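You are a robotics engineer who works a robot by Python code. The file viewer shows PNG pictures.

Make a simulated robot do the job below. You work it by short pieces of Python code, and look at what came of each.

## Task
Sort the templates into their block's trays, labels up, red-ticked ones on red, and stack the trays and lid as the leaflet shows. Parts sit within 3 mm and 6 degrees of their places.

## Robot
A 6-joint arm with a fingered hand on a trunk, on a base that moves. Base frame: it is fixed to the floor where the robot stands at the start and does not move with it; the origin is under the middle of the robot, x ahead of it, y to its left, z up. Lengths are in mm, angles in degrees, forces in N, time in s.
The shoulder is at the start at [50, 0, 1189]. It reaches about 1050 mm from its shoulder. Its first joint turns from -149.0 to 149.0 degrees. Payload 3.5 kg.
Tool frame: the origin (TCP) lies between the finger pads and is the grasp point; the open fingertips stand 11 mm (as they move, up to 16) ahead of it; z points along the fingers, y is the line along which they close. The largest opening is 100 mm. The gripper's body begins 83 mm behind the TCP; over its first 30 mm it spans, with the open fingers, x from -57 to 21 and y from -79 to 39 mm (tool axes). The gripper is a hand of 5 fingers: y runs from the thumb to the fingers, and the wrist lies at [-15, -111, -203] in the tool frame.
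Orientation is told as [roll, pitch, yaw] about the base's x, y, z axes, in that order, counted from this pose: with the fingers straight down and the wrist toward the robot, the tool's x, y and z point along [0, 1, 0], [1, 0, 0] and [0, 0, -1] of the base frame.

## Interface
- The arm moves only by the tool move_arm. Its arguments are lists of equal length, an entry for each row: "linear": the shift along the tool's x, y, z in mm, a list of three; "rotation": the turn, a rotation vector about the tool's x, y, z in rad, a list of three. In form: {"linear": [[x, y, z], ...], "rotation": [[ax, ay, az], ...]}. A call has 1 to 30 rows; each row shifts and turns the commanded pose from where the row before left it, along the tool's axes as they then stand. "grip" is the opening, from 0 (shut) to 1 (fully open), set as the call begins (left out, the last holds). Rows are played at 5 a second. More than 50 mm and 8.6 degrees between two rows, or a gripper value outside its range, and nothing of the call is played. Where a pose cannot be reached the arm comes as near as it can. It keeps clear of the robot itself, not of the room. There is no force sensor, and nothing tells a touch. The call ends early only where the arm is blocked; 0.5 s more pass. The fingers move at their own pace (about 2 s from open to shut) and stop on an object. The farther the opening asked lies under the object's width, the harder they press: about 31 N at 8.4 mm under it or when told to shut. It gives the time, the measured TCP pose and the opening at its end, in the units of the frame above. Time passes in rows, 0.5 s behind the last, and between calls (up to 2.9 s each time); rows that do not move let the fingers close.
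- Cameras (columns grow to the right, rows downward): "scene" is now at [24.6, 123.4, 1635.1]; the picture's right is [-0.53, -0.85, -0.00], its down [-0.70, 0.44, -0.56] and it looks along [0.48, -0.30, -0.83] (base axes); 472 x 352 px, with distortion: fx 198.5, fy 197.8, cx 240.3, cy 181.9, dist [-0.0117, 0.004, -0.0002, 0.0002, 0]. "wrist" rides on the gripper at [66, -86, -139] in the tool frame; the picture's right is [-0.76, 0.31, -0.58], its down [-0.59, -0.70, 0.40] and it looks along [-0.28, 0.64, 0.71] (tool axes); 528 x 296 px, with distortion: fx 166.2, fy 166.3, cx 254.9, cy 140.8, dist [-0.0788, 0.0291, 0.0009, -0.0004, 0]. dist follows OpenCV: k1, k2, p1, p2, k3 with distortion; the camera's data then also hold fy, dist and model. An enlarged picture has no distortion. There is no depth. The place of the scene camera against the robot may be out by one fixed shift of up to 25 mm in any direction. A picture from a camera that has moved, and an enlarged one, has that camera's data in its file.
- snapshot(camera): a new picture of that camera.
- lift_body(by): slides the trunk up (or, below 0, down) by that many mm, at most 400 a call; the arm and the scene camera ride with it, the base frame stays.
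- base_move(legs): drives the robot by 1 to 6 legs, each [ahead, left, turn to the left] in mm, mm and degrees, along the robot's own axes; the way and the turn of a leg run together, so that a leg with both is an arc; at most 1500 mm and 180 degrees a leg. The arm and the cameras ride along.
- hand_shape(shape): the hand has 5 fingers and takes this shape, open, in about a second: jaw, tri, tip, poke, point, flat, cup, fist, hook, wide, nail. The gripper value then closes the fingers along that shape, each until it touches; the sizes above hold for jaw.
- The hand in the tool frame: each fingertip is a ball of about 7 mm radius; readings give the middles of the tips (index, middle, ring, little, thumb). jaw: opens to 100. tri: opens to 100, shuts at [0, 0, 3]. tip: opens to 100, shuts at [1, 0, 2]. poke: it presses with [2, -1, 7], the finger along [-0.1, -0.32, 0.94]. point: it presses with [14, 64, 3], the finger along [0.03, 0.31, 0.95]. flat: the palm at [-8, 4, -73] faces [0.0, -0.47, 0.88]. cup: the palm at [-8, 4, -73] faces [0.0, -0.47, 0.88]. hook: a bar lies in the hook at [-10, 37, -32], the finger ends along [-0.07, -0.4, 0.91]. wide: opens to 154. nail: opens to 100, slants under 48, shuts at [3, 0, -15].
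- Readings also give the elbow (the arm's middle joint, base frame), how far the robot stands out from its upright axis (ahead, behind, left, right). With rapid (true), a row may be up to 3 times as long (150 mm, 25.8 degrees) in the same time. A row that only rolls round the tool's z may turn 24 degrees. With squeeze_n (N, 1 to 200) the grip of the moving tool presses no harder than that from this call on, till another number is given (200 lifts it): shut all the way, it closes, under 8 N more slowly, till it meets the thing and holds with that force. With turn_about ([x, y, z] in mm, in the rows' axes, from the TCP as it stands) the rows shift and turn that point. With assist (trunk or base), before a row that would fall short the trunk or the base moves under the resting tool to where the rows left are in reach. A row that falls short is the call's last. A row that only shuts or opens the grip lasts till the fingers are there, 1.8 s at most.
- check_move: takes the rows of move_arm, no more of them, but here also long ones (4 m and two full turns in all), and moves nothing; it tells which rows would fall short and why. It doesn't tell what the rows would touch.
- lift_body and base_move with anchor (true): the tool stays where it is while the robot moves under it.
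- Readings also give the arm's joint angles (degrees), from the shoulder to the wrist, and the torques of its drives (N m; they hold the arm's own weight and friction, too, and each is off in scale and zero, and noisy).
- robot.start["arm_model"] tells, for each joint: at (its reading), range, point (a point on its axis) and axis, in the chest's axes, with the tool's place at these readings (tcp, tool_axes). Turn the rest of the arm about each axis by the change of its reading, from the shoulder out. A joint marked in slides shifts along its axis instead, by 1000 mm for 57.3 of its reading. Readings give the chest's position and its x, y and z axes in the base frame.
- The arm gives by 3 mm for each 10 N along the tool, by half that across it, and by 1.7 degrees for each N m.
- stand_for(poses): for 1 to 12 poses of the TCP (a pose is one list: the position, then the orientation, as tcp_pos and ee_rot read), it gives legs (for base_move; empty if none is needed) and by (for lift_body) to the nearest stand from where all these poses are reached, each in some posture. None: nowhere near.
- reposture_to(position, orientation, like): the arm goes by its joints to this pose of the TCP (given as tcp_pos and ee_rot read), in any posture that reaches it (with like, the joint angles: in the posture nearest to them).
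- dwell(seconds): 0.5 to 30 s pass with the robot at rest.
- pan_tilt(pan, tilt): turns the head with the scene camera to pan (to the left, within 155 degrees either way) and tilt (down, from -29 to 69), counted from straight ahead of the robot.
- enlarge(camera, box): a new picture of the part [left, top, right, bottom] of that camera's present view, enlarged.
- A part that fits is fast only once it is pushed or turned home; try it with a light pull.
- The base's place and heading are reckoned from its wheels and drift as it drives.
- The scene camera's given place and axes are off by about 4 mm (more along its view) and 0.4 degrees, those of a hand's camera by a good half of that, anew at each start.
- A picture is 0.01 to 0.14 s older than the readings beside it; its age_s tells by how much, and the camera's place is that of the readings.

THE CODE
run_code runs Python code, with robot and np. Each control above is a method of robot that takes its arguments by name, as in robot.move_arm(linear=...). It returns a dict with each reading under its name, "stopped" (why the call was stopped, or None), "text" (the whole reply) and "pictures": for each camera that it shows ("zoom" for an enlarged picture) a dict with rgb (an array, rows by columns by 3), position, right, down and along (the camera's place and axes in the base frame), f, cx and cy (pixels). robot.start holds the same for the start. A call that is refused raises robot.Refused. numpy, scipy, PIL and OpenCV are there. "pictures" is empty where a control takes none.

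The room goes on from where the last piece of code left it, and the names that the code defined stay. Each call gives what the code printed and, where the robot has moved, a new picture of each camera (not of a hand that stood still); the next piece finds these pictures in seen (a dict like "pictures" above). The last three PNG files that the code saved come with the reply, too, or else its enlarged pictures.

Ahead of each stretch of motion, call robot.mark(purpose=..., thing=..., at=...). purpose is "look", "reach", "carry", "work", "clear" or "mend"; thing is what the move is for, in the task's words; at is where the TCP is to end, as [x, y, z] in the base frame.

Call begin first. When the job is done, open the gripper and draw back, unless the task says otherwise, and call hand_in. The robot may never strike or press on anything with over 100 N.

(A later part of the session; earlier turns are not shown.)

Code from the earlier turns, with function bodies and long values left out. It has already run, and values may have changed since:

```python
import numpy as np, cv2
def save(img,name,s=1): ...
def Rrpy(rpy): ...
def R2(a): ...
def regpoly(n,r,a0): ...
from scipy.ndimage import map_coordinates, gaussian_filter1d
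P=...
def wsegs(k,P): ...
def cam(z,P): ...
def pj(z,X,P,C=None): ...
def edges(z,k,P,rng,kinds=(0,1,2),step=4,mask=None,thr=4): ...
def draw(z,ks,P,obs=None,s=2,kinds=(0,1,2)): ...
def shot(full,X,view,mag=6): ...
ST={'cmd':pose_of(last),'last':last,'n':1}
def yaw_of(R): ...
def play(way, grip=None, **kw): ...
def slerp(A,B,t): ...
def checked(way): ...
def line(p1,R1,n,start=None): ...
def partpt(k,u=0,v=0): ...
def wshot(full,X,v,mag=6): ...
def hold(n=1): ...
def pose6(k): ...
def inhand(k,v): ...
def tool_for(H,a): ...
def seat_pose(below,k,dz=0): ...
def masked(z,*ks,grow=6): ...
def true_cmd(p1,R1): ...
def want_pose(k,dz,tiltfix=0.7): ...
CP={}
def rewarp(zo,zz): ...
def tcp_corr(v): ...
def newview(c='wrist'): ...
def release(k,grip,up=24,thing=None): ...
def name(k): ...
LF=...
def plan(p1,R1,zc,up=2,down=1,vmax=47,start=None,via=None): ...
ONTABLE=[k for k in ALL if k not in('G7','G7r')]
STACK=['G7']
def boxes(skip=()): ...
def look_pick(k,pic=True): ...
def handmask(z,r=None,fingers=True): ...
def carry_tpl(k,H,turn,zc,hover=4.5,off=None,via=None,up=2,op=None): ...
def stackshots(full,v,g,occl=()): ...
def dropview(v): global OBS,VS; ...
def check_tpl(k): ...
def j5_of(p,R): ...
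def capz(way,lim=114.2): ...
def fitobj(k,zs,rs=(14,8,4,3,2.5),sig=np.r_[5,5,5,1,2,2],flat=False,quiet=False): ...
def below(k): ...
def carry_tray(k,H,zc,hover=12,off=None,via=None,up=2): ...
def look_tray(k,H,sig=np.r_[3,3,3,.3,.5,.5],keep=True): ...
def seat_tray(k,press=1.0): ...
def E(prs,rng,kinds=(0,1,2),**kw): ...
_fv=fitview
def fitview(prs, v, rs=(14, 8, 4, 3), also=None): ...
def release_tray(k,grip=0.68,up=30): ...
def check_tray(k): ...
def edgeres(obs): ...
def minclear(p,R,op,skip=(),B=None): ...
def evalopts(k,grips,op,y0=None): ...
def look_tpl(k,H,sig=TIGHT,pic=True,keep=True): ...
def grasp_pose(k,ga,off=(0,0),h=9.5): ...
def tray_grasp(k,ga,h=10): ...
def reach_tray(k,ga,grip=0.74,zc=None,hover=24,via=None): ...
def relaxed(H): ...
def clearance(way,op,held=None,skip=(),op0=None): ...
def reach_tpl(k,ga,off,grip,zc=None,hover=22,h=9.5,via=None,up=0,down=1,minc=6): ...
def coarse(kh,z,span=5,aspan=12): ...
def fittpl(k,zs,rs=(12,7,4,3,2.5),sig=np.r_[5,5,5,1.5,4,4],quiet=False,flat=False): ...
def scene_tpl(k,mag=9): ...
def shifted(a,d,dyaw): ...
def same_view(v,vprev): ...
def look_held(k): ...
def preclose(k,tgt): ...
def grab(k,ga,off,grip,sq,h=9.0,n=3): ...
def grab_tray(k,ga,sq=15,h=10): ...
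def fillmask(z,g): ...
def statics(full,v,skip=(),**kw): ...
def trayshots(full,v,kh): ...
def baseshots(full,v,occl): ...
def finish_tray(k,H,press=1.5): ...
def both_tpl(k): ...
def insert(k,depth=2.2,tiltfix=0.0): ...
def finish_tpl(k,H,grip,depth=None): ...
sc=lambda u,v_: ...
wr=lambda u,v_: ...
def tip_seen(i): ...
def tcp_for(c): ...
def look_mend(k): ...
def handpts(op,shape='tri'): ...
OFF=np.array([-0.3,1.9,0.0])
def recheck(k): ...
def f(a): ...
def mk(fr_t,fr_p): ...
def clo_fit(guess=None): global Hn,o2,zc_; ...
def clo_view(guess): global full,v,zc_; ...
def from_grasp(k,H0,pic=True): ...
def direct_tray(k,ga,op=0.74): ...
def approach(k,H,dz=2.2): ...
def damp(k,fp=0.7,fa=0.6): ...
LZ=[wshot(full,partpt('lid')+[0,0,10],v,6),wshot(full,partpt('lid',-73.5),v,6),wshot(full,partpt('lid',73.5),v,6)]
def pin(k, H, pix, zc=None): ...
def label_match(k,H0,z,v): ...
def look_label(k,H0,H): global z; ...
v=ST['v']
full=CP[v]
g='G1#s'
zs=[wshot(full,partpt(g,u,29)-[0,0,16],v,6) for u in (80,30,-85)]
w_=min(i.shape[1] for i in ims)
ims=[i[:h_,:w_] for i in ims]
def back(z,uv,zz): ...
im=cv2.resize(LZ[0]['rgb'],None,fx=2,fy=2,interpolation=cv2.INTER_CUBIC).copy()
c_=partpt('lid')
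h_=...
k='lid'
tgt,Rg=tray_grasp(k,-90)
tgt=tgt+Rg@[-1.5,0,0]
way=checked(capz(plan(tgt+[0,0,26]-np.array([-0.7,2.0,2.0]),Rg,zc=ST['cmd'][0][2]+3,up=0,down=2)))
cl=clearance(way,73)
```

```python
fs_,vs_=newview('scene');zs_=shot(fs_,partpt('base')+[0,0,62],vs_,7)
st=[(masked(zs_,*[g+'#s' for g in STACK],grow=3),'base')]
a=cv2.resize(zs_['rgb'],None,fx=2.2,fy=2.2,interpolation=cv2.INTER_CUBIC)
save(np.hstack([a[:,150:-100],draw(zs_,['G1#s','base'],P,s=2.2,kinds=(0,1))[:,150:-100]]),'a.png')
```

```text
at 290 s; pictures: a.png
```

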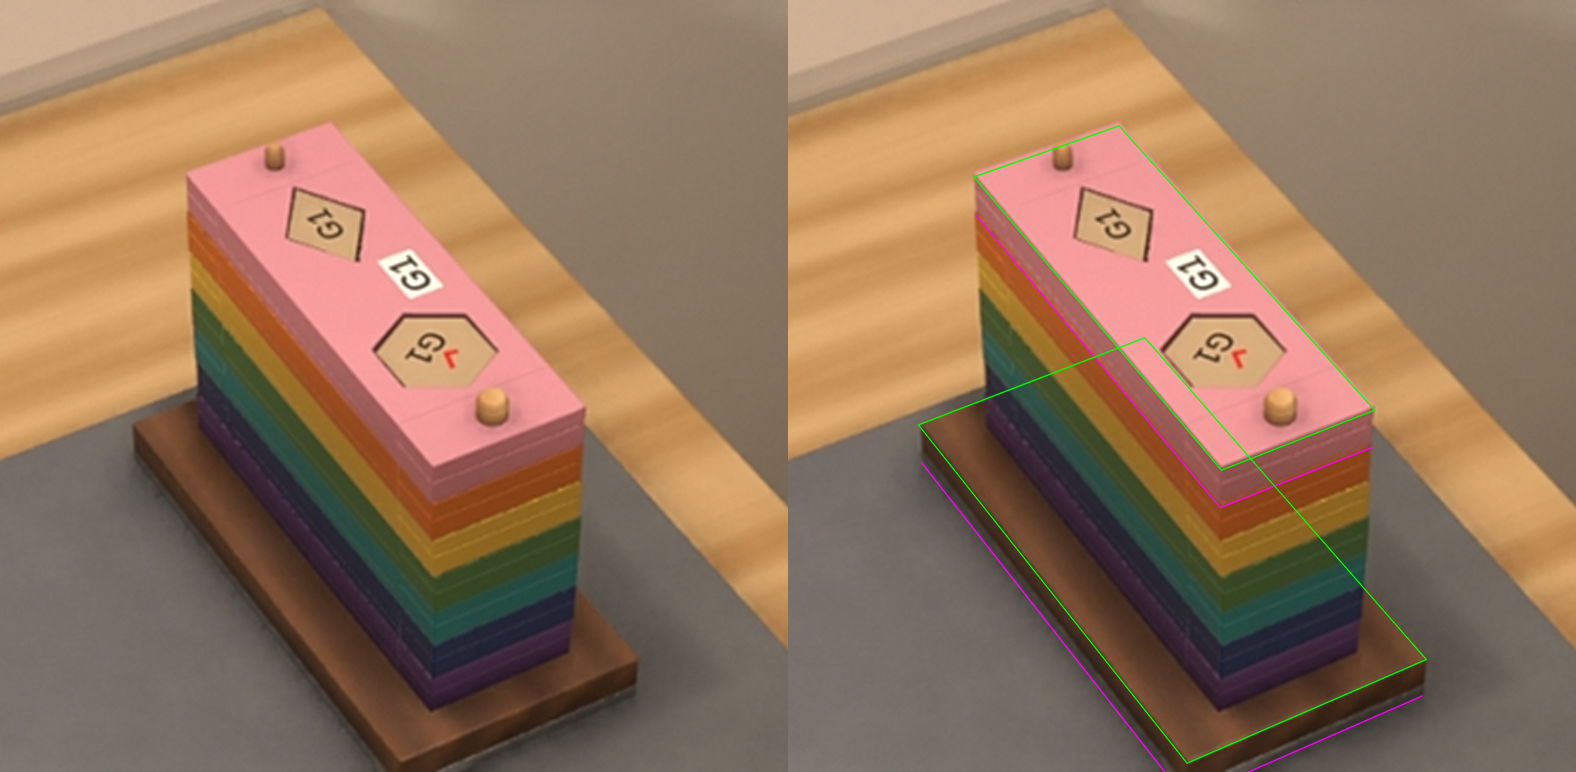

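```python
tgt,Rg=tray_grasp(k,-90,10);tgt=tgt+Rg@[-1.5,0,0]
play(line(*true_cmd(tgt,Rg),3));preclose(k,tgt)
play(hold(1),grip=0,squeeze_n=15);H0=look_held(k)
```

```text
t 291.0 tcp [626.8, -76.2, 843.9] [0.1, 0.1, -8.9] open 73.0 tips [[9.3, 42.0, 2.4], [-7.2, 43.4, 4.4], [0.4, -43.6, 2.7]] q [-24.9, 79.1, 0.0, 15.7, -25.6, -50.0, 45.4] 
vw152 [-0.47  0.43  0.22 -0.06  0.06  0.01] [  0.34   0.94 303.  ] 
grasp err [-1.42 -0.94 -0.42]
t 292.3 tcp [626.6, -76.2, 844.1] [0.1, 0.1, -8.9] open 53.0 tips [[9.3, 30.7, 4.4], [-7.9, 32.4, 3.8], [-0.5, -37.3, 3.1]] q [-24.9, 79.2, 0.0, 15.7, -25.6, -50.1, 45.4] 
lid#h [621.24 -71.57  81.19 845.4    0.     0.  ] [  0.27   0.86 221.  ]
in hand [ 2.72 -3.22 -2.53] [90.03 -0.11 -0.1 ]
lid#f [621.27 -71.58  81.23 845.29   0.1   -0.08] [  0.2    0.94 220.  ]
in hand [ 2.71 -3.19 -2.42] [90.07 -0.   -0.16]
moved [-2.44  0.44  0.09  0.    0.    0.  ] tcp [624.   -74.74 842.86]
at 292 s; pictures: scene, wrist, a.png
```

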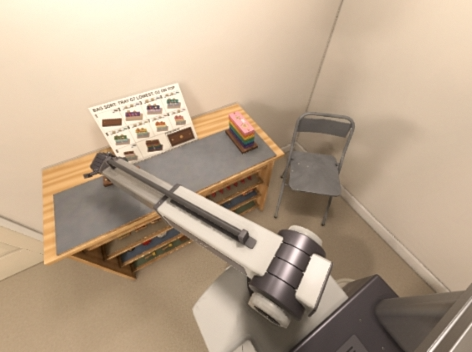

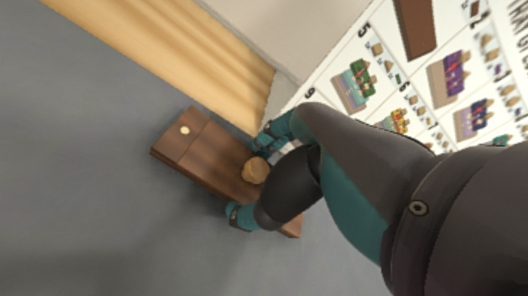

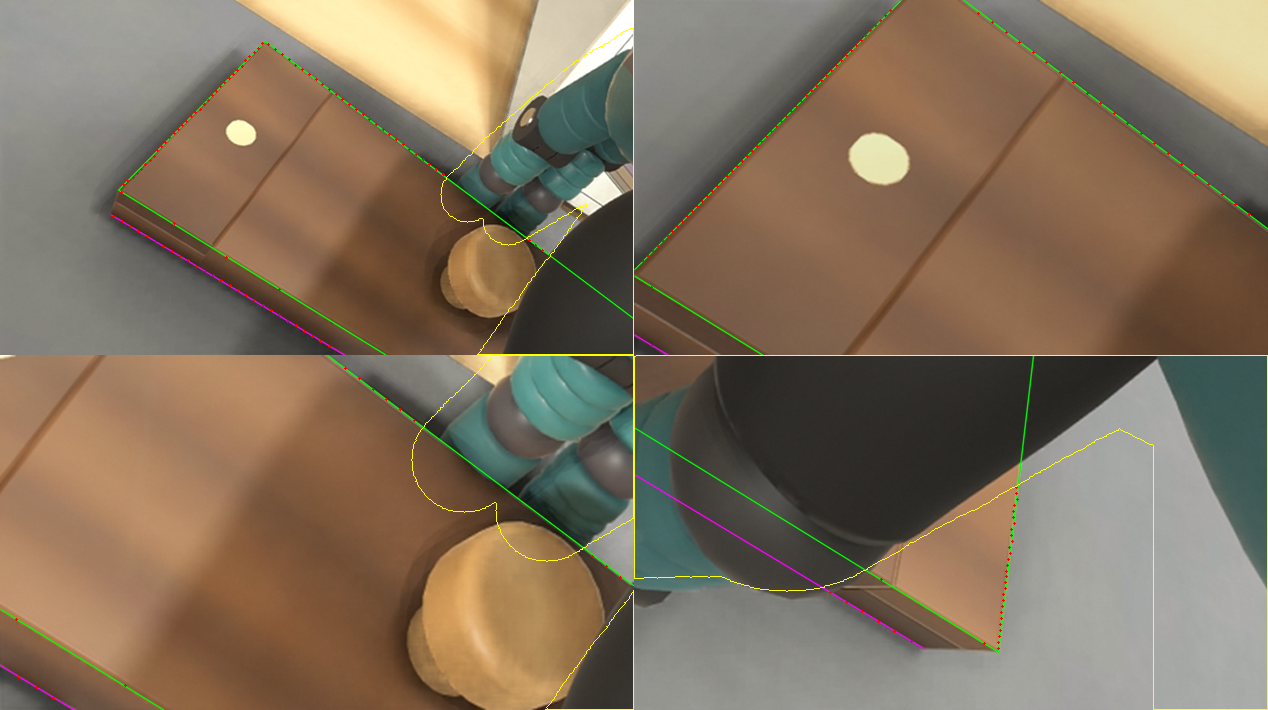

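```python
H0=relaxed(H0)
p1,R1=tool_for(H0,seat_pose(below(k),k,12));print(p1,yaw_of(R1))
best=None;ONTABLE.remove('lid') if 'lid' in ONTABLE else None
for up,via in ((1,[-15,0]),(2,[-15,0]),(2,[-30,0]),(3,[-30,0])):
    way=capz(plan(p1-np.array([-1.0,1.2,-0.8]),R1,zc=max(1005,p1[2]+20),up=up,down=1,via=via));cl=clearance(way,55,held=(k,H0))
    if min(c[0] for c in cl[1:-3])>14: best=(up,via);break
print(best)
if best:
    carry_tray(k,H0,1005,off=[-1.0,1.2,-0.8],up=best[0],via=best[1]);H=look_tray(k,H0);e1=ST['err'].copy();e=recheck(k)
```

```text
[ 532.82254612 -711.69202323  985.48080186] -92.18120032427257
clear 21leaflet . . . . . . . . . . . . . . . . . . . 24G1#spin 18G1#spin 11G1#spin 8G1#spin
(1, [-15, 0])
rows 24 reach 642..751 j5 81.2 rel 75 | every row is in reach
clear 22leaflet . . . . . . . . . . . . . . . . . . . 24G1#spin 18G1#spin 11G1#spin 8G1#spin
yaw -9 -> -92
t 298.2 tcp [533.0, -710.1, 986.0] [0.2, 0.4, -92.3] open 51.7 tips [[9.3, 30.7, 4.4], [-7.6, 31.6, 4.0], [0.9, -36.3, 3.0]] q [17.5, 90.1, 0.0, 13.3, -35.6, -81.0, 77.8] 
vw154 [-0.09  0.34 -0.42  0.03 -0.01 -0.03] [ 0.15  0.91 70.  ] 
lid#h [ 535.11 -708.23   -1.77  988.53    0.67    0.3 ] [  0.23   0.92 216.  ]
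in hand [ 2.67 -2.17 -2.09] [90.46 -0.48  0.18]
bottom err [-0.57  2.05 13.01  0.38] tilt [0.7 0.3] tcp [ 532.36 -710.28  986.41] tcp-cmd [-1.46  2.61  0.13]
vw155 [-0.15 -0.17 -0.55 -0.08 -0.01 -0.02] [  0.18   0.95 166.  ] 
lid#h [ 535.08 -708.9    -1.85  988.81    0.54    0.57] [  0.18   0.94 223.  ]
bottom err [-0.68  1.35 13.29  0.3 ] tcp [ 532.32 -711.05  986.42]
at 298 s; pictures: scene, wrist, a.png, b.png
```

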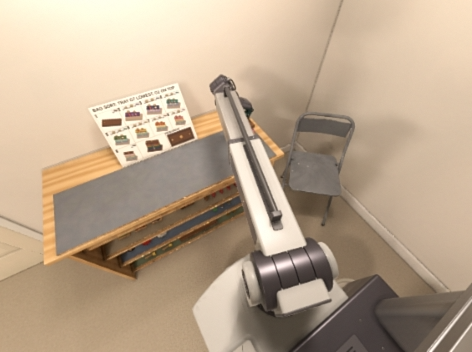

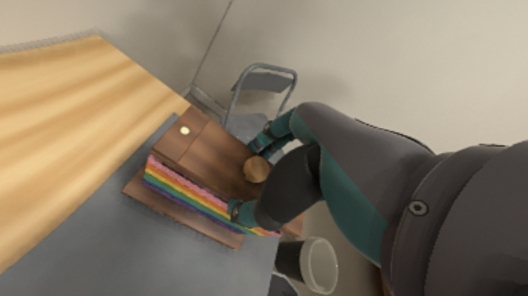

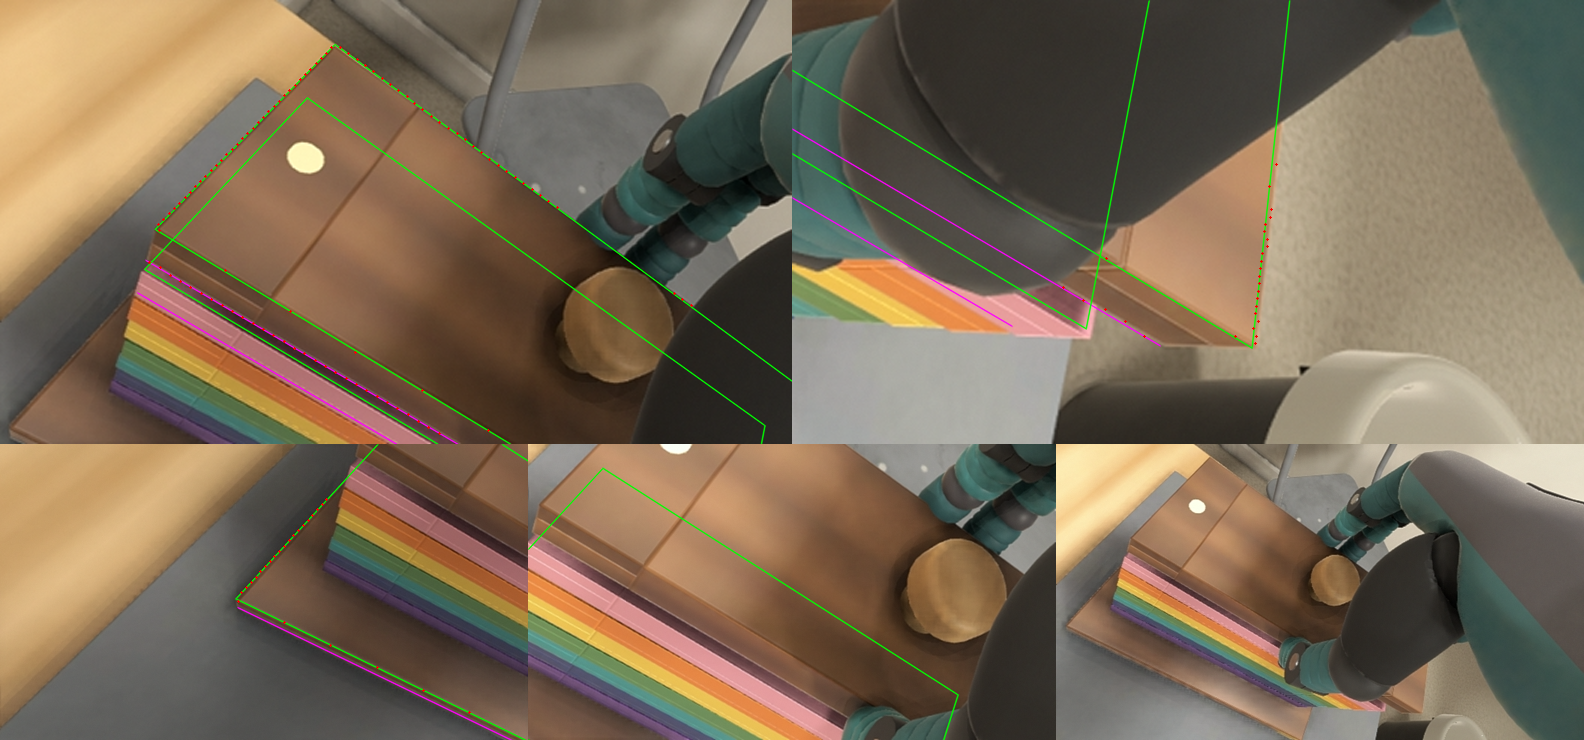

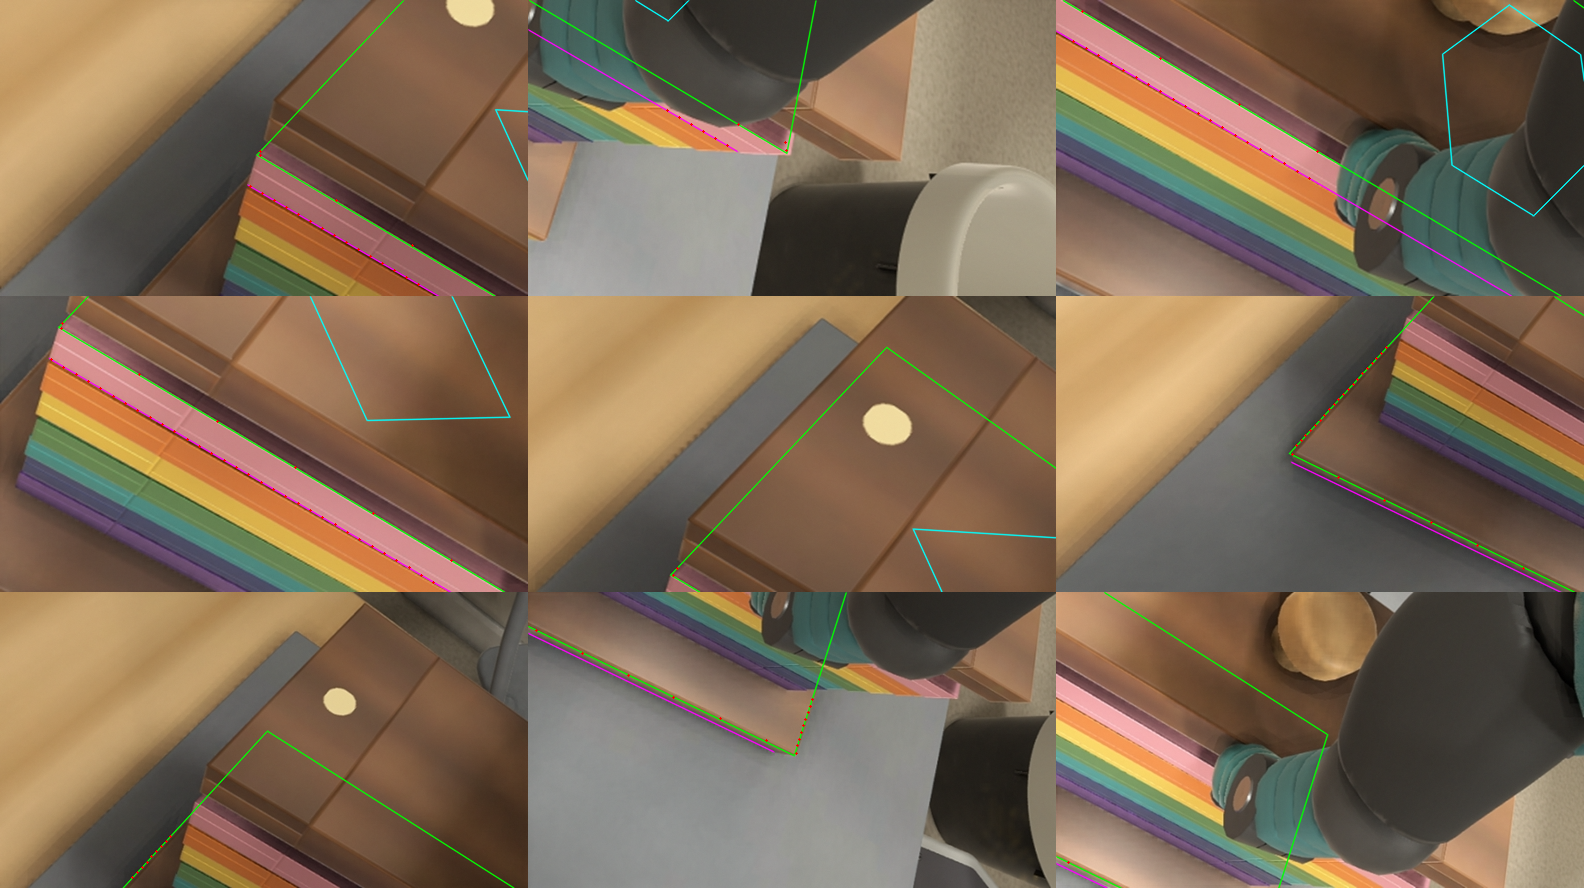

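```python
ST['err']=e;H=inhand(k+'#h',ST['v']);seat_tray(k,1.7)
H=look_tray(k,H,keep=False);e=recheck(k)
```

```text
in hand [ 2.69 -2.27 -2.36] [90.38 -0.76  0.15]
t 299.4 tcp [532.0, -711.6, 974.6] [0.4, -0.4, -92.3] open 51.7 tips [[9.3, 30.7, 4.4], [-8.6, 31.2, 4.6], [0.9, -36.3, 3.0]] q [17.5, 89.0, 0.0, 13.2, -36.3, -79.8, 78.7] 
vw156 [-0.99  0.96 -1.34  0.08  0.03 -0.03] [ 0.25  0.8  71.  ] 
lid#h [ 534.94 -709.73   -1.92  976.27    0.03    0.1 ] [  0.16   0.87 217.  ]
in hand [ 2.7  -1.91 -2.49] [90.34 -0.43  0.2 ]
bottom err [-0.69  0.38  0.76  0.23] tilt [0.  0.1] tcp [ 532.18 -711.54  973.77] tcp-cmd [-1.85  2.32  2.49]
vw157 [-0.92  1.42 -1.32  0.    0.05 -0.04] [  0.16   0.93 115.  ] 
lid#h [ 534.89 -709.25   -1.87  976.58    0.06   -0.06] [  0.17   0.94 219.  ]
bottom err [-0.69  0.87  1.07  0.28] tcp [ 532.19 -711.25  973.92]
at 299 s; pictures: scene, wrist, a.png, b.png
```

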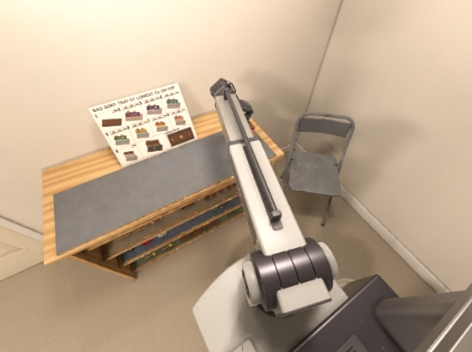

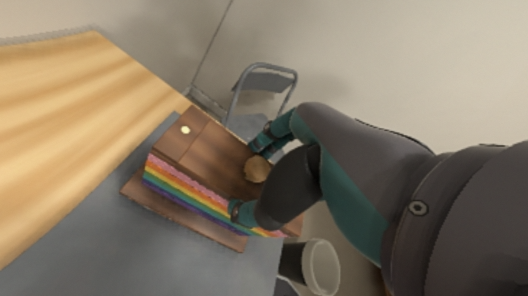

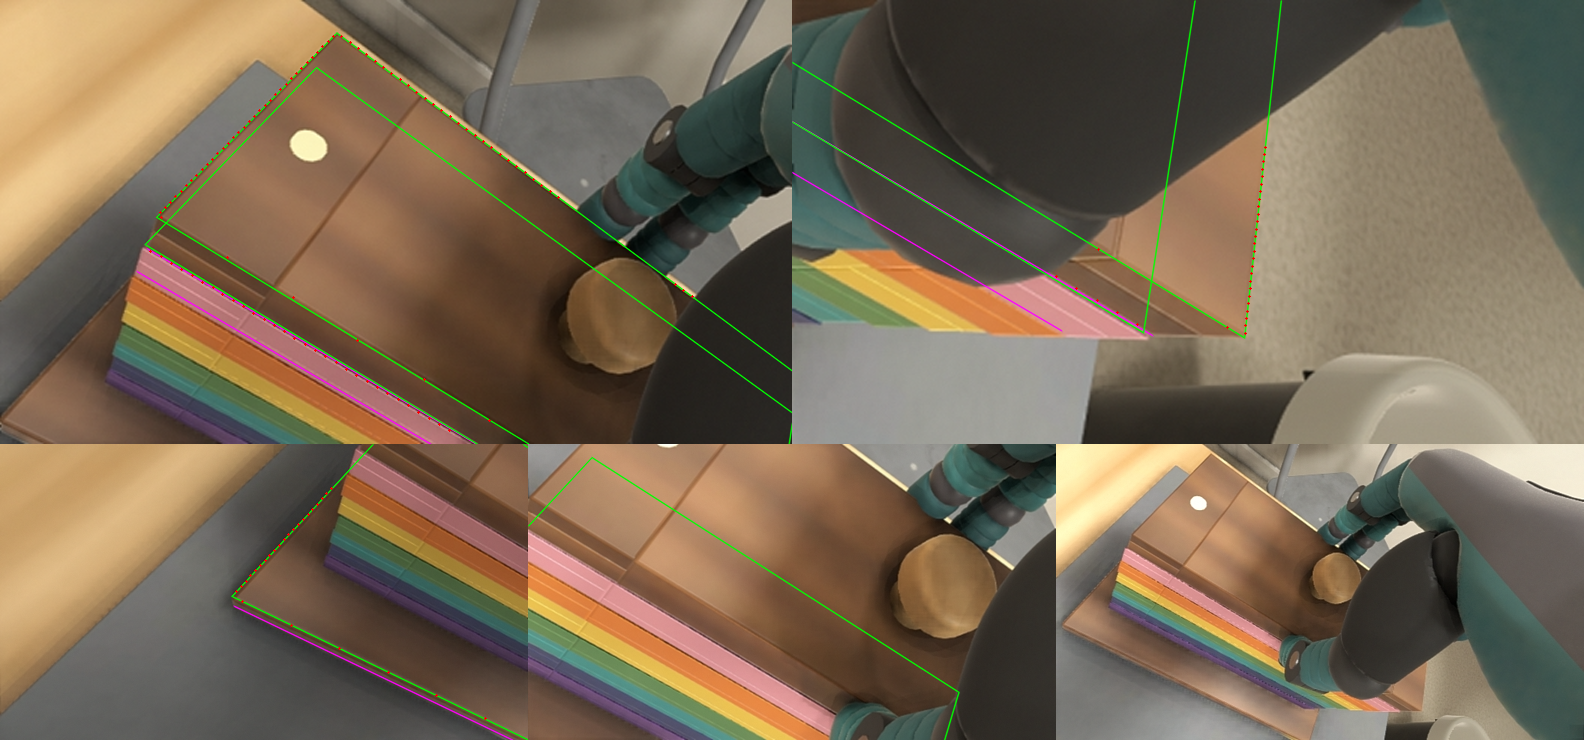

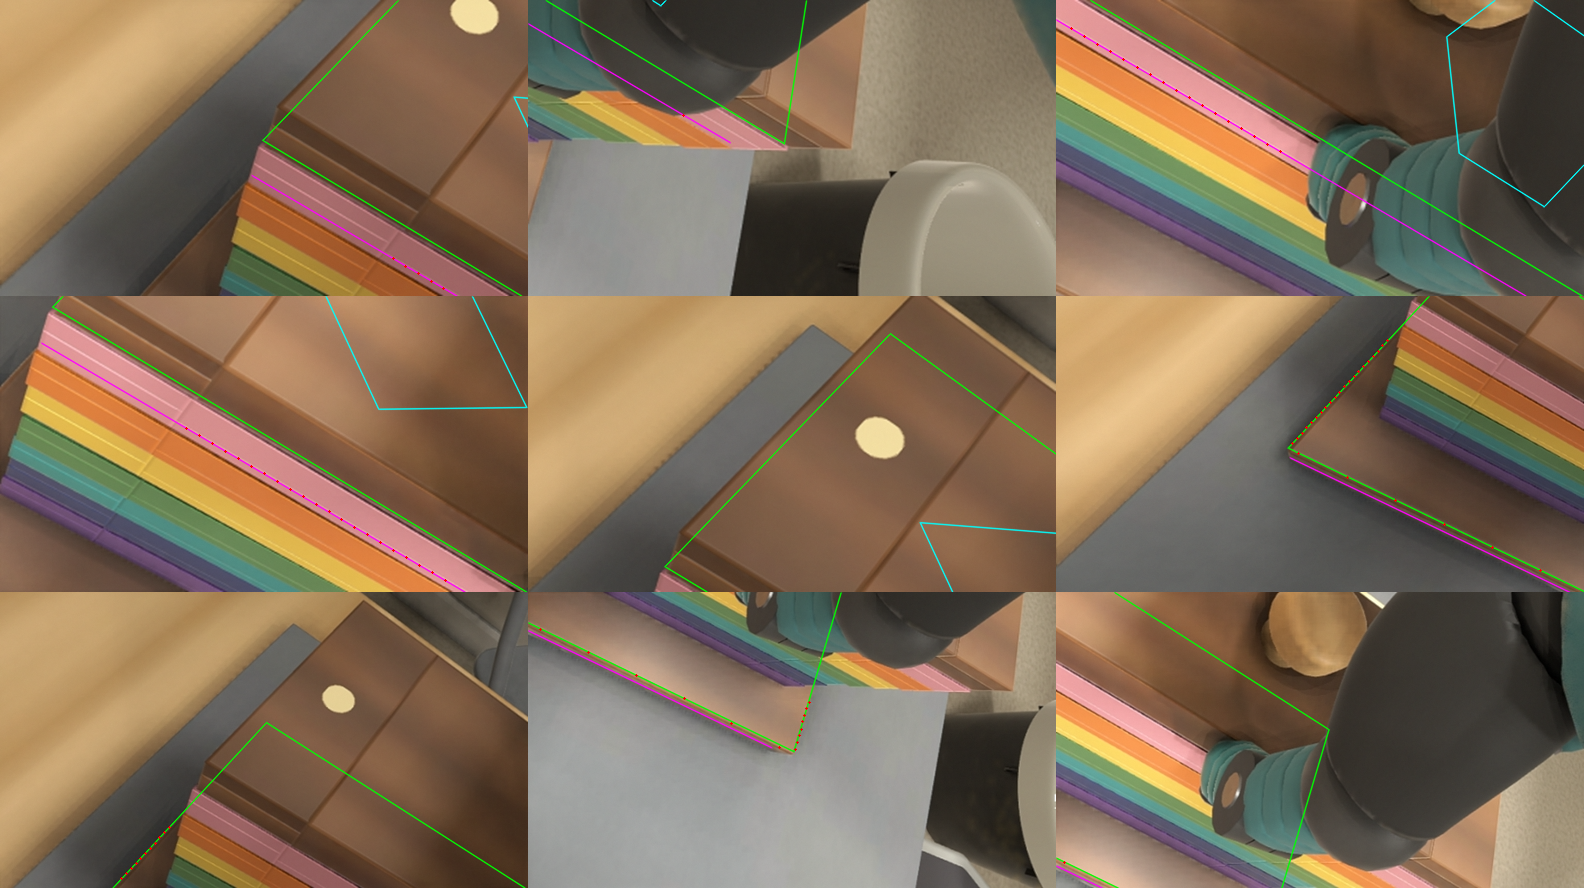

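```python
P['lid#s']=np.r_[534.9,-709.6,-1.9,976.0,0,0];STACK.append('lid')
c,C=ST['cmd'];p1=np.array([470.,-480.,1045.]);R1=Rrpy([0,0,-72])
way=hold(1)+[(c+[0,0,8],C),(c+[0,0,28],C),(c+[0,0,50],C)]
s=way[-1]
for t in (0.05,0.2,0.38,0.57,0.76,0.92,1):
    p=s[0]+(p1-s[0])*t;p[2]=s[0][2]+(p1[2]-s[0][2])*min(1,0.6+t*1.5);way.append((p,slerp(C,R1,t)))
checked(way);cl=clearance(way,76)
assert min(x[0] for x in cl[3:])>10
robot.mark(purpose='clear',thing='lid',at=p1.round(1).tolist())
play(way,grip=0.76)
fs_,vs_=newview('scene');zs_=shot(fs_,partpt('base')+[0,0,72],vs_,6)
a=cv2.resize(zs_['rgb'],None,fx=2.4,fy=2.4,interpolation=cv2.INTER_CUBIC)
save(np.hstack([a[:,200:-150],draw(zs_,['lid#s','base'],P,s=2.4,kinds=(0,1))[:,200:-150]]),'a.png')
```

```text
rows 11 reach 579..709 j5 84.3 rel 74 | every row is in reach
clear 4knob 5knob 10lid#s 23knob . . . . . . .
t 303.7 tcp [470.7, -477.7, 1045.7] [0.0, 0.4, -72.1] open 76.4 tips [[9.4, 45.2, 2.5], [-7.9, 44.6, 4.0], [0.1, -46.6, 2.8]] q [-0.7, 96.0, 0.0, 5.9, -34.9, -84.9, 72.6]
at 304 s; pictures: scene, wrist, a.png
```

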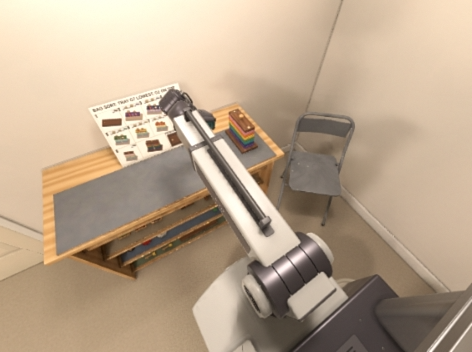

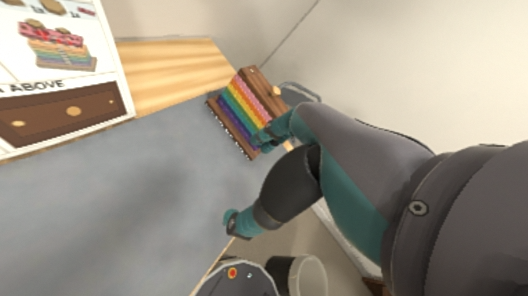

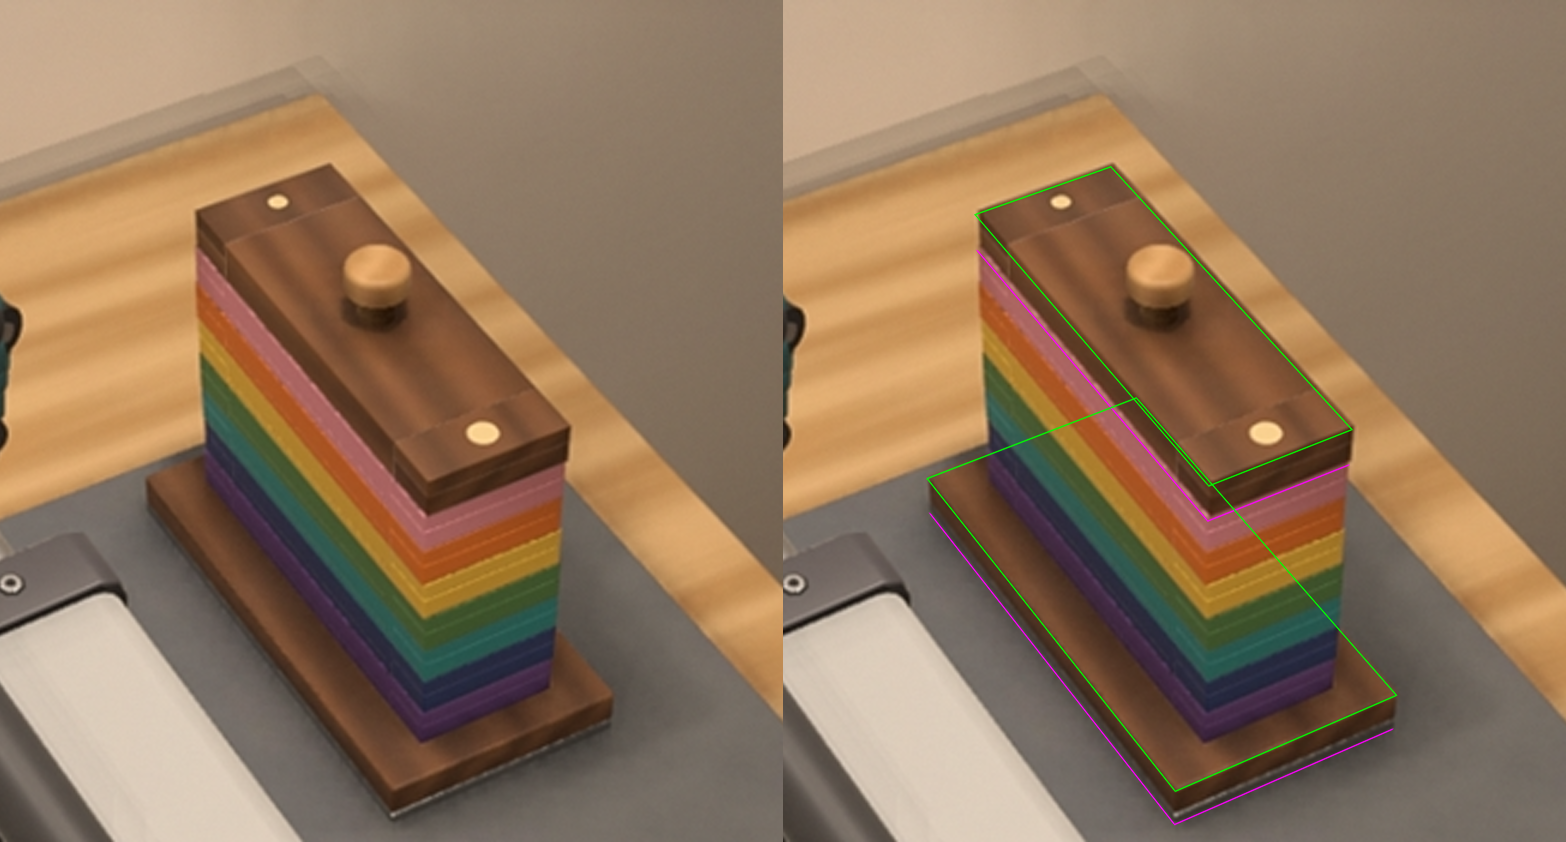

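```python
full,v=newview();zw=wshot(full,partpt('base')+[0,0,65],v,3)
ST['lo']=None
bs=[(masked(wshot(full,partpt('base',u,w_),v,6),*[g+'#s' for g in STACK],grow=6),'base') for u,w_ in ((95,45),(0,50),(-80,50))]
ob=_fv(bs,v,(8,5,3),None)
ob2=_fv([(masked(zs_,*[g+'#s' for g in STACK],grow=4),'base')],vs_,(5,3,2.5),None)
zl=[wshot(full,partpt('lid#s',u,0),v,6) for u in (50,0)]
P['lid#f']=P['lid#s'].copy();o=fitobj('lid#f',zl+[zs_,zs_],rs=(6,4,3));print('lid off base',(P['lid#f'][:3]-P['base']).round(2),'tilt',P['lid#f'][4:].round(2))
for g in STACK: print(g,(P[g+'#s'][:3]-P['base']).round(1))
zL=shot(fs_,(np.array(LF[0])+np.array(LF[1]))/2+[30,0,110],vs_,4)
a=cv2.resize(zw['rgb'],None,fx=2.6,fy=2.6,interpolation=cv2.INTER_CUBIC);save(a,'a.png')
save(cv2.resize(zL['rgb'],None,fx=3,fy=3,interpolation=cv2.INTER_CUBIC),'b.png')
save(np.hstack([draw(zl[0],['lid#f'],P,o,s=1.5),draw(bs[0][0],['base'],P,ob,s=1.5)]),'c.png')
```

```text
vw159 [-0.07  0.06 -0.69  0.06  0.01 -0.02] [ 0.25  1.   36.  ] 
vs158 [ 0.03  0.05 -0.03  0.01  0.    0.01] [ 0.15  1.   14.  ] 
lid#f [ 536.15 -711.53   -2.31  975.28   -0.04    0.4 ] [  0.15   0.89 345.  ]
lid off base [ 1.2  -1.93 -0.77] tilt [-0.04  0.4 ]
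G7 [0.8 0.4 0. ]
G6 [ 0.4 -0.2  0.5]
G5 [ 1.  -0.6  0.4]
G4 [ 0.9 -0.   0.3]
G3 [ 0.4 -0.9  0.4]
G2 [ 0.6  0.7 -0.2]
G1 [ 0.7 -0.5 -0.6]
lid [-0.  -0.  -0.4]
at 304 s; pictures: a.png, b.png, c.png
```

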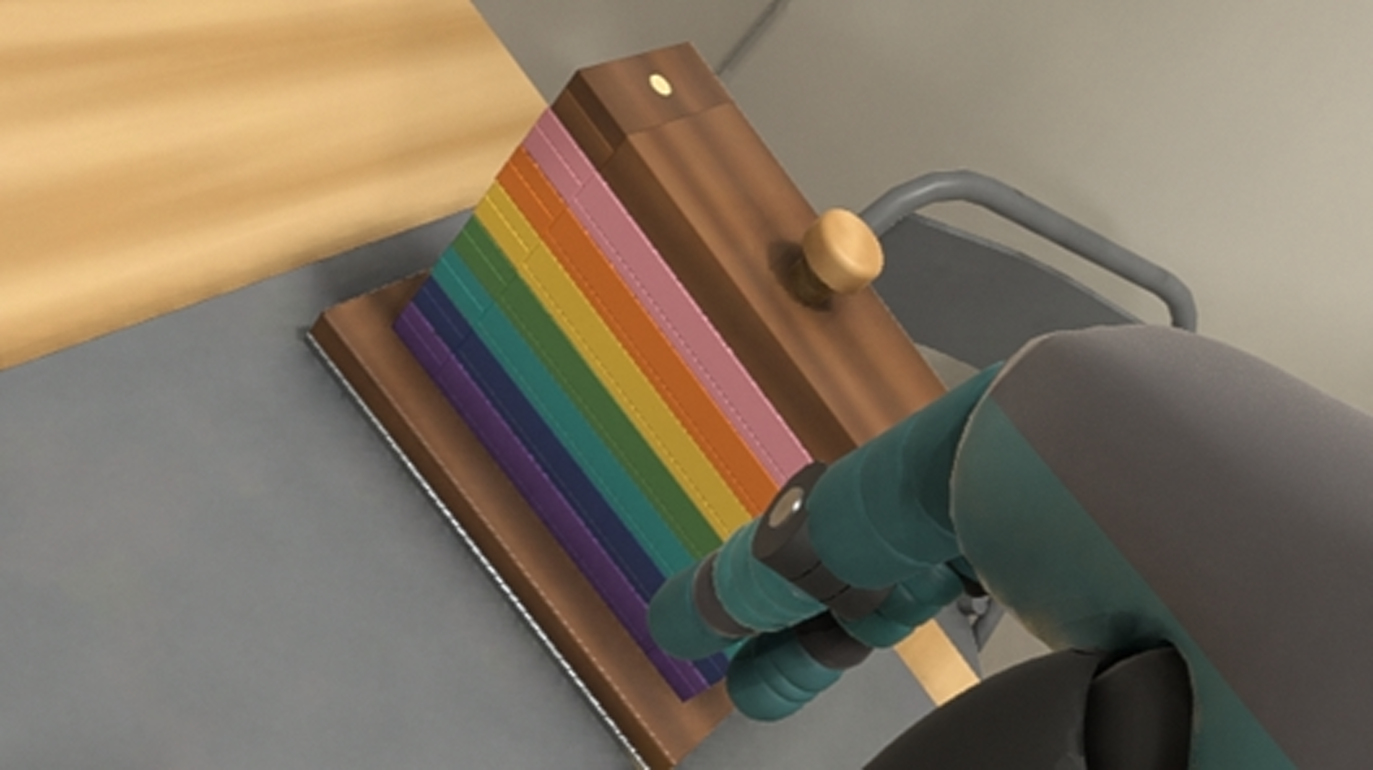

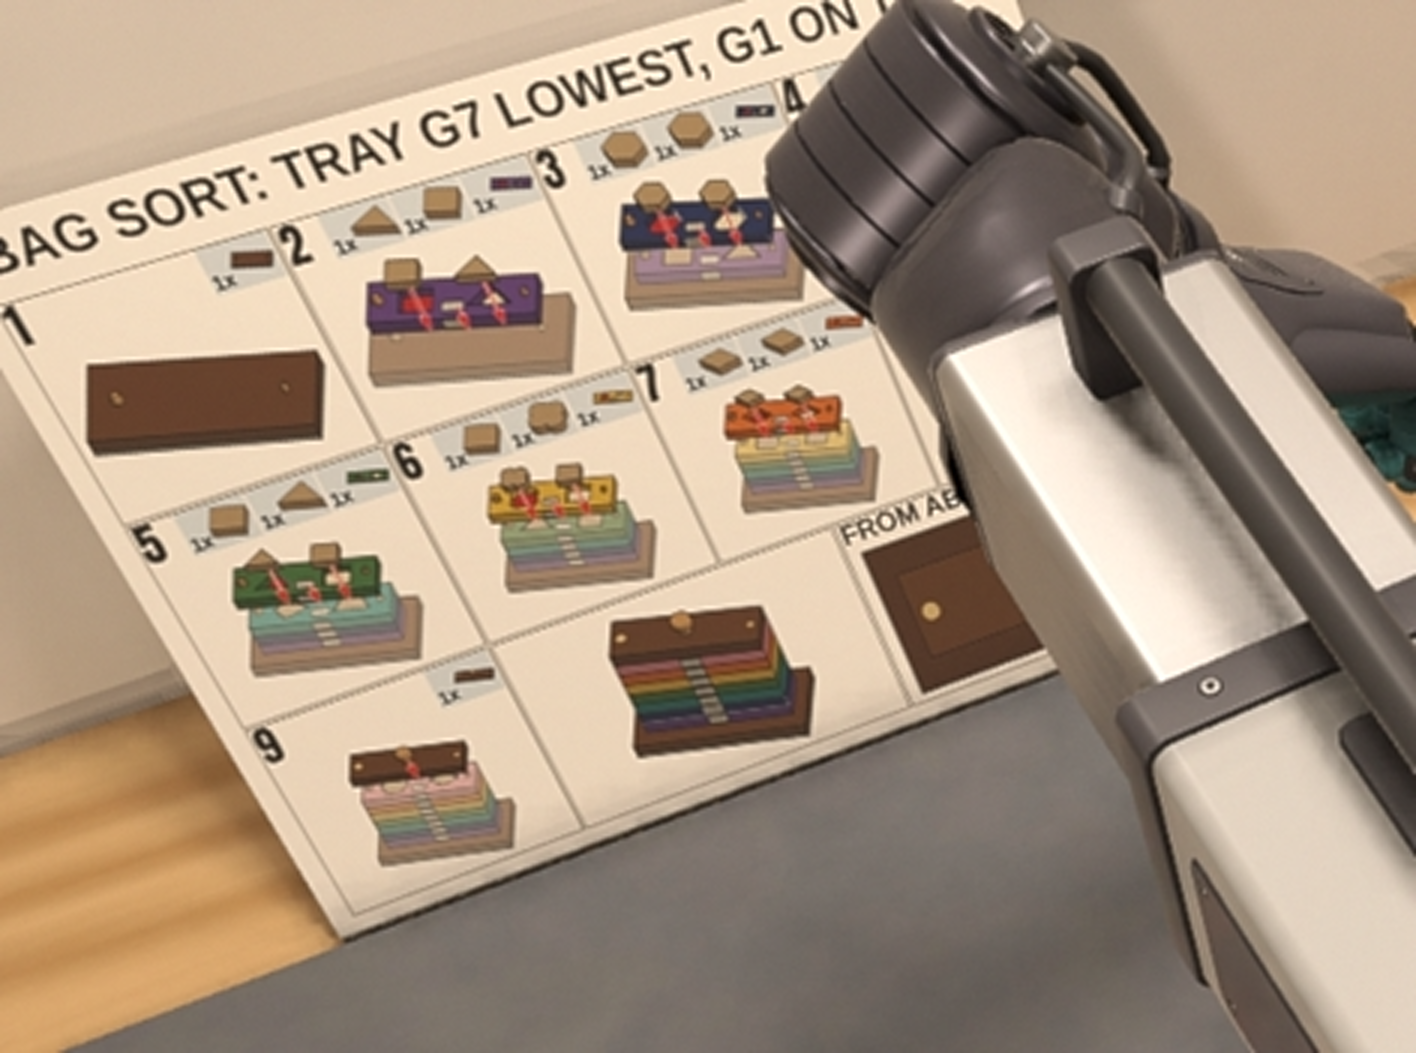

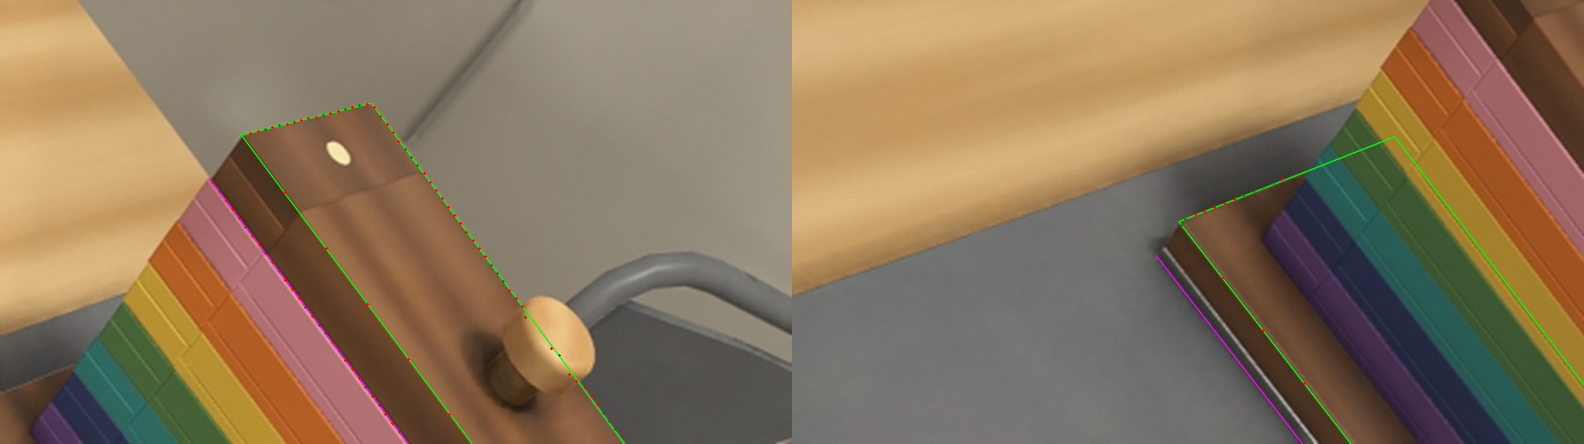

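```python
b=P['base']
def corner(u,w_,zz): return np.r_[b[:2]+R2(b[2])@np.array([u,w_]),zz]
def sil(z,u,w_,z0_,z1_,rng=9):
    # lateral offset (mm) of the strongest edge from the ideal vertical corner line
    C=cam(z,P);X0=corner(u,w_,0.5*(z0_+z1_));d=X0-C[0];n=np.array([d[1],-d[0],0]);n/=np.linalg.norm(n)
    ts=np.arange(-4.5,4.51,0.05);zs=np.linspace(z0_,z1_,9)
    X=np.array([[corner(u,w_,zz)+t*n for t in ts] for zz in zs]);U=pj(z,X,P)
    im=z['rgb'].astype(np.float32);pr=np.stack([map_coordinates(im[...,c_],[U[...,1],U[...,0]],order=3,mode='nearest').mean(0) for c_ in range(3)],-1)
    g_=np.linalg.norm(gaussian_filter1d(pr,6,axis=0,order=1,mode='nearest'),axis=1);return ts[g_.argmax()],n[:2],g_.max()
zS=shot(fs_,partpt('base')+[0,0,55],vs_,6);zW=[wshot(full,corner(85,29,zz),v,6) for zz in (870,950)]
# refit both cameras on the base's visible top edges only
def base_edges(z):
    o=edges(z,'base',P,4,kinds=(0,),step=3);S,K=wsegs('base',P);m=masked(z,*[g+'#s' for g in STACK],grow=3)['mask'] if False else None
    return o
lay=[('base',None)]+[(g,P[g+'#s'][3]) for g in STACK];rows={}
zb=partpt('base')[2]
ref=[sil(zS,99.5,49.6,zb-10,zb-3),sil(zS,-99.5,-49.6,zb-10,zb-3),sil(zW[0],99.5,49.6,zb-10,zb-3)]
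print('base corners',[round(r_[0],2) for r_ in ref])
for g,zt in lay[1:]:
    m=[sil(zS,85,29,zt-13,zt-3),sil(zS,-85,-29,zt-13,zt-3),sil(zW[0 if zt<905 else 1],85,29,zt-13,zt-3)]
    A=[];y=[]
    for (t,n,s_),(u,w_) in zip(m,((85,29),(-85,-29),(85,29))):
        r_=R2(b[2])@np.array([u,w_]);A.append([n[0],n[1],np.radians(1)*(n@np.array([-r_[1],r_[0]]))]);y.append(t)
    y=np.array(y);y2=y-np.array([0.5*(ref[0][0]+ref[1][0])]*2+[ref[2][0]])
    print(g,y.round(2),'->',np.linalg.solve(A,y).round(2),'rel. base corners',np.linalg.solve(A,y2).round(2),[round(x[2],1) for x in m])
print([x[1].round(2) for x in m])
```

```text
base corners [np.float64(0.15), np.float64(-0.2), np.float64(0.5)]
G7 [-0.15  0.05  0.55] -> [-0.81  0.58  0.02] rel. base corners [-0.09  0.08  0.09] [np.float32(0.6), np.float32(0.9), np.float32(1.5)]
G6 [0.7  0.45 0.65] -> [-0.56 -0.31 -0.15] rel. base corners [ 0.15 -0.8  -0.08] [np.float32(5.0), np.float32(1.6), np.float32(1.3)]
G5 [0.3  0.5  0.15] -> [ 0.02 -0.5   0.12] rel. base corners [ 0.73 -1.    0.19] [np.float32(4.1), np.float32(1.1), np.float32(1.4)]
G4 [ 0.05  0.4  -0.  ] -> [ 0.12 -0.37  0.2 ] rel. base corners [ 0.83 -0.87  0.27] [np.float32(5.1), np.float32(1.5), np.float32(3.4)]
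G3 [ 0.25 -0.5  -0.55] -> [ 0.72 -0.28 -0.31] rel. base corners [ 1.44 -0.78 -0.24] [np.float32(2.5), np.float32(1.8), np.float32(3.1)]
G2 [-0.05 -1.05 -0.9 ] -> [ 0.97  0.08 -0.43] rel. base corners [ 1.69 -0.42 -0.36] [np.float32(2.9), np.float32(1.6), np.float32(6.6)]
G1 [ 0.5 -0.7 -0.7] -> [ 0.96 -0.44 -0.51] rel. base corners [ 1.68 -0.94 -0.44] [np.float32(3.4), np.float32(1.7), np.float32(3.6)]
lid [ 1.3  -0.2   0.05] -> [ 0.31 -0.77 -0.69] rel. base corners [ 1.02 -1.27 -0.62] [np.float32(5.1), np.float32(6.4), np.float32(6.1)]
[array([-0.47, -0.88]), array([-0.61, -0.79]), array([-0.94, -0.35])]
at 304 s; pictures: 1859_zoom.png, 1860_zoom.png, 1861_zoom.png
```

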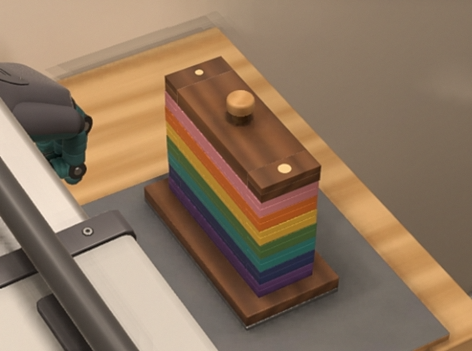

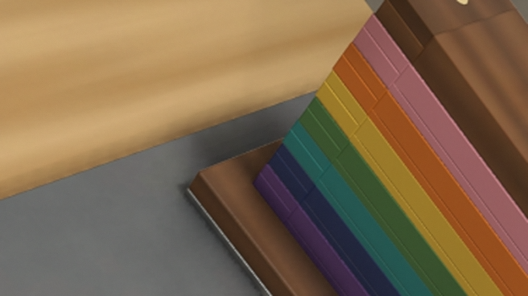

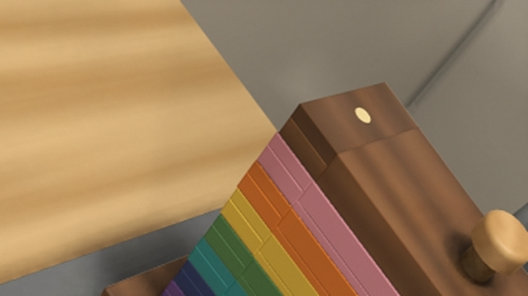

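Request:
hand_in()

```text
Handed in.
```

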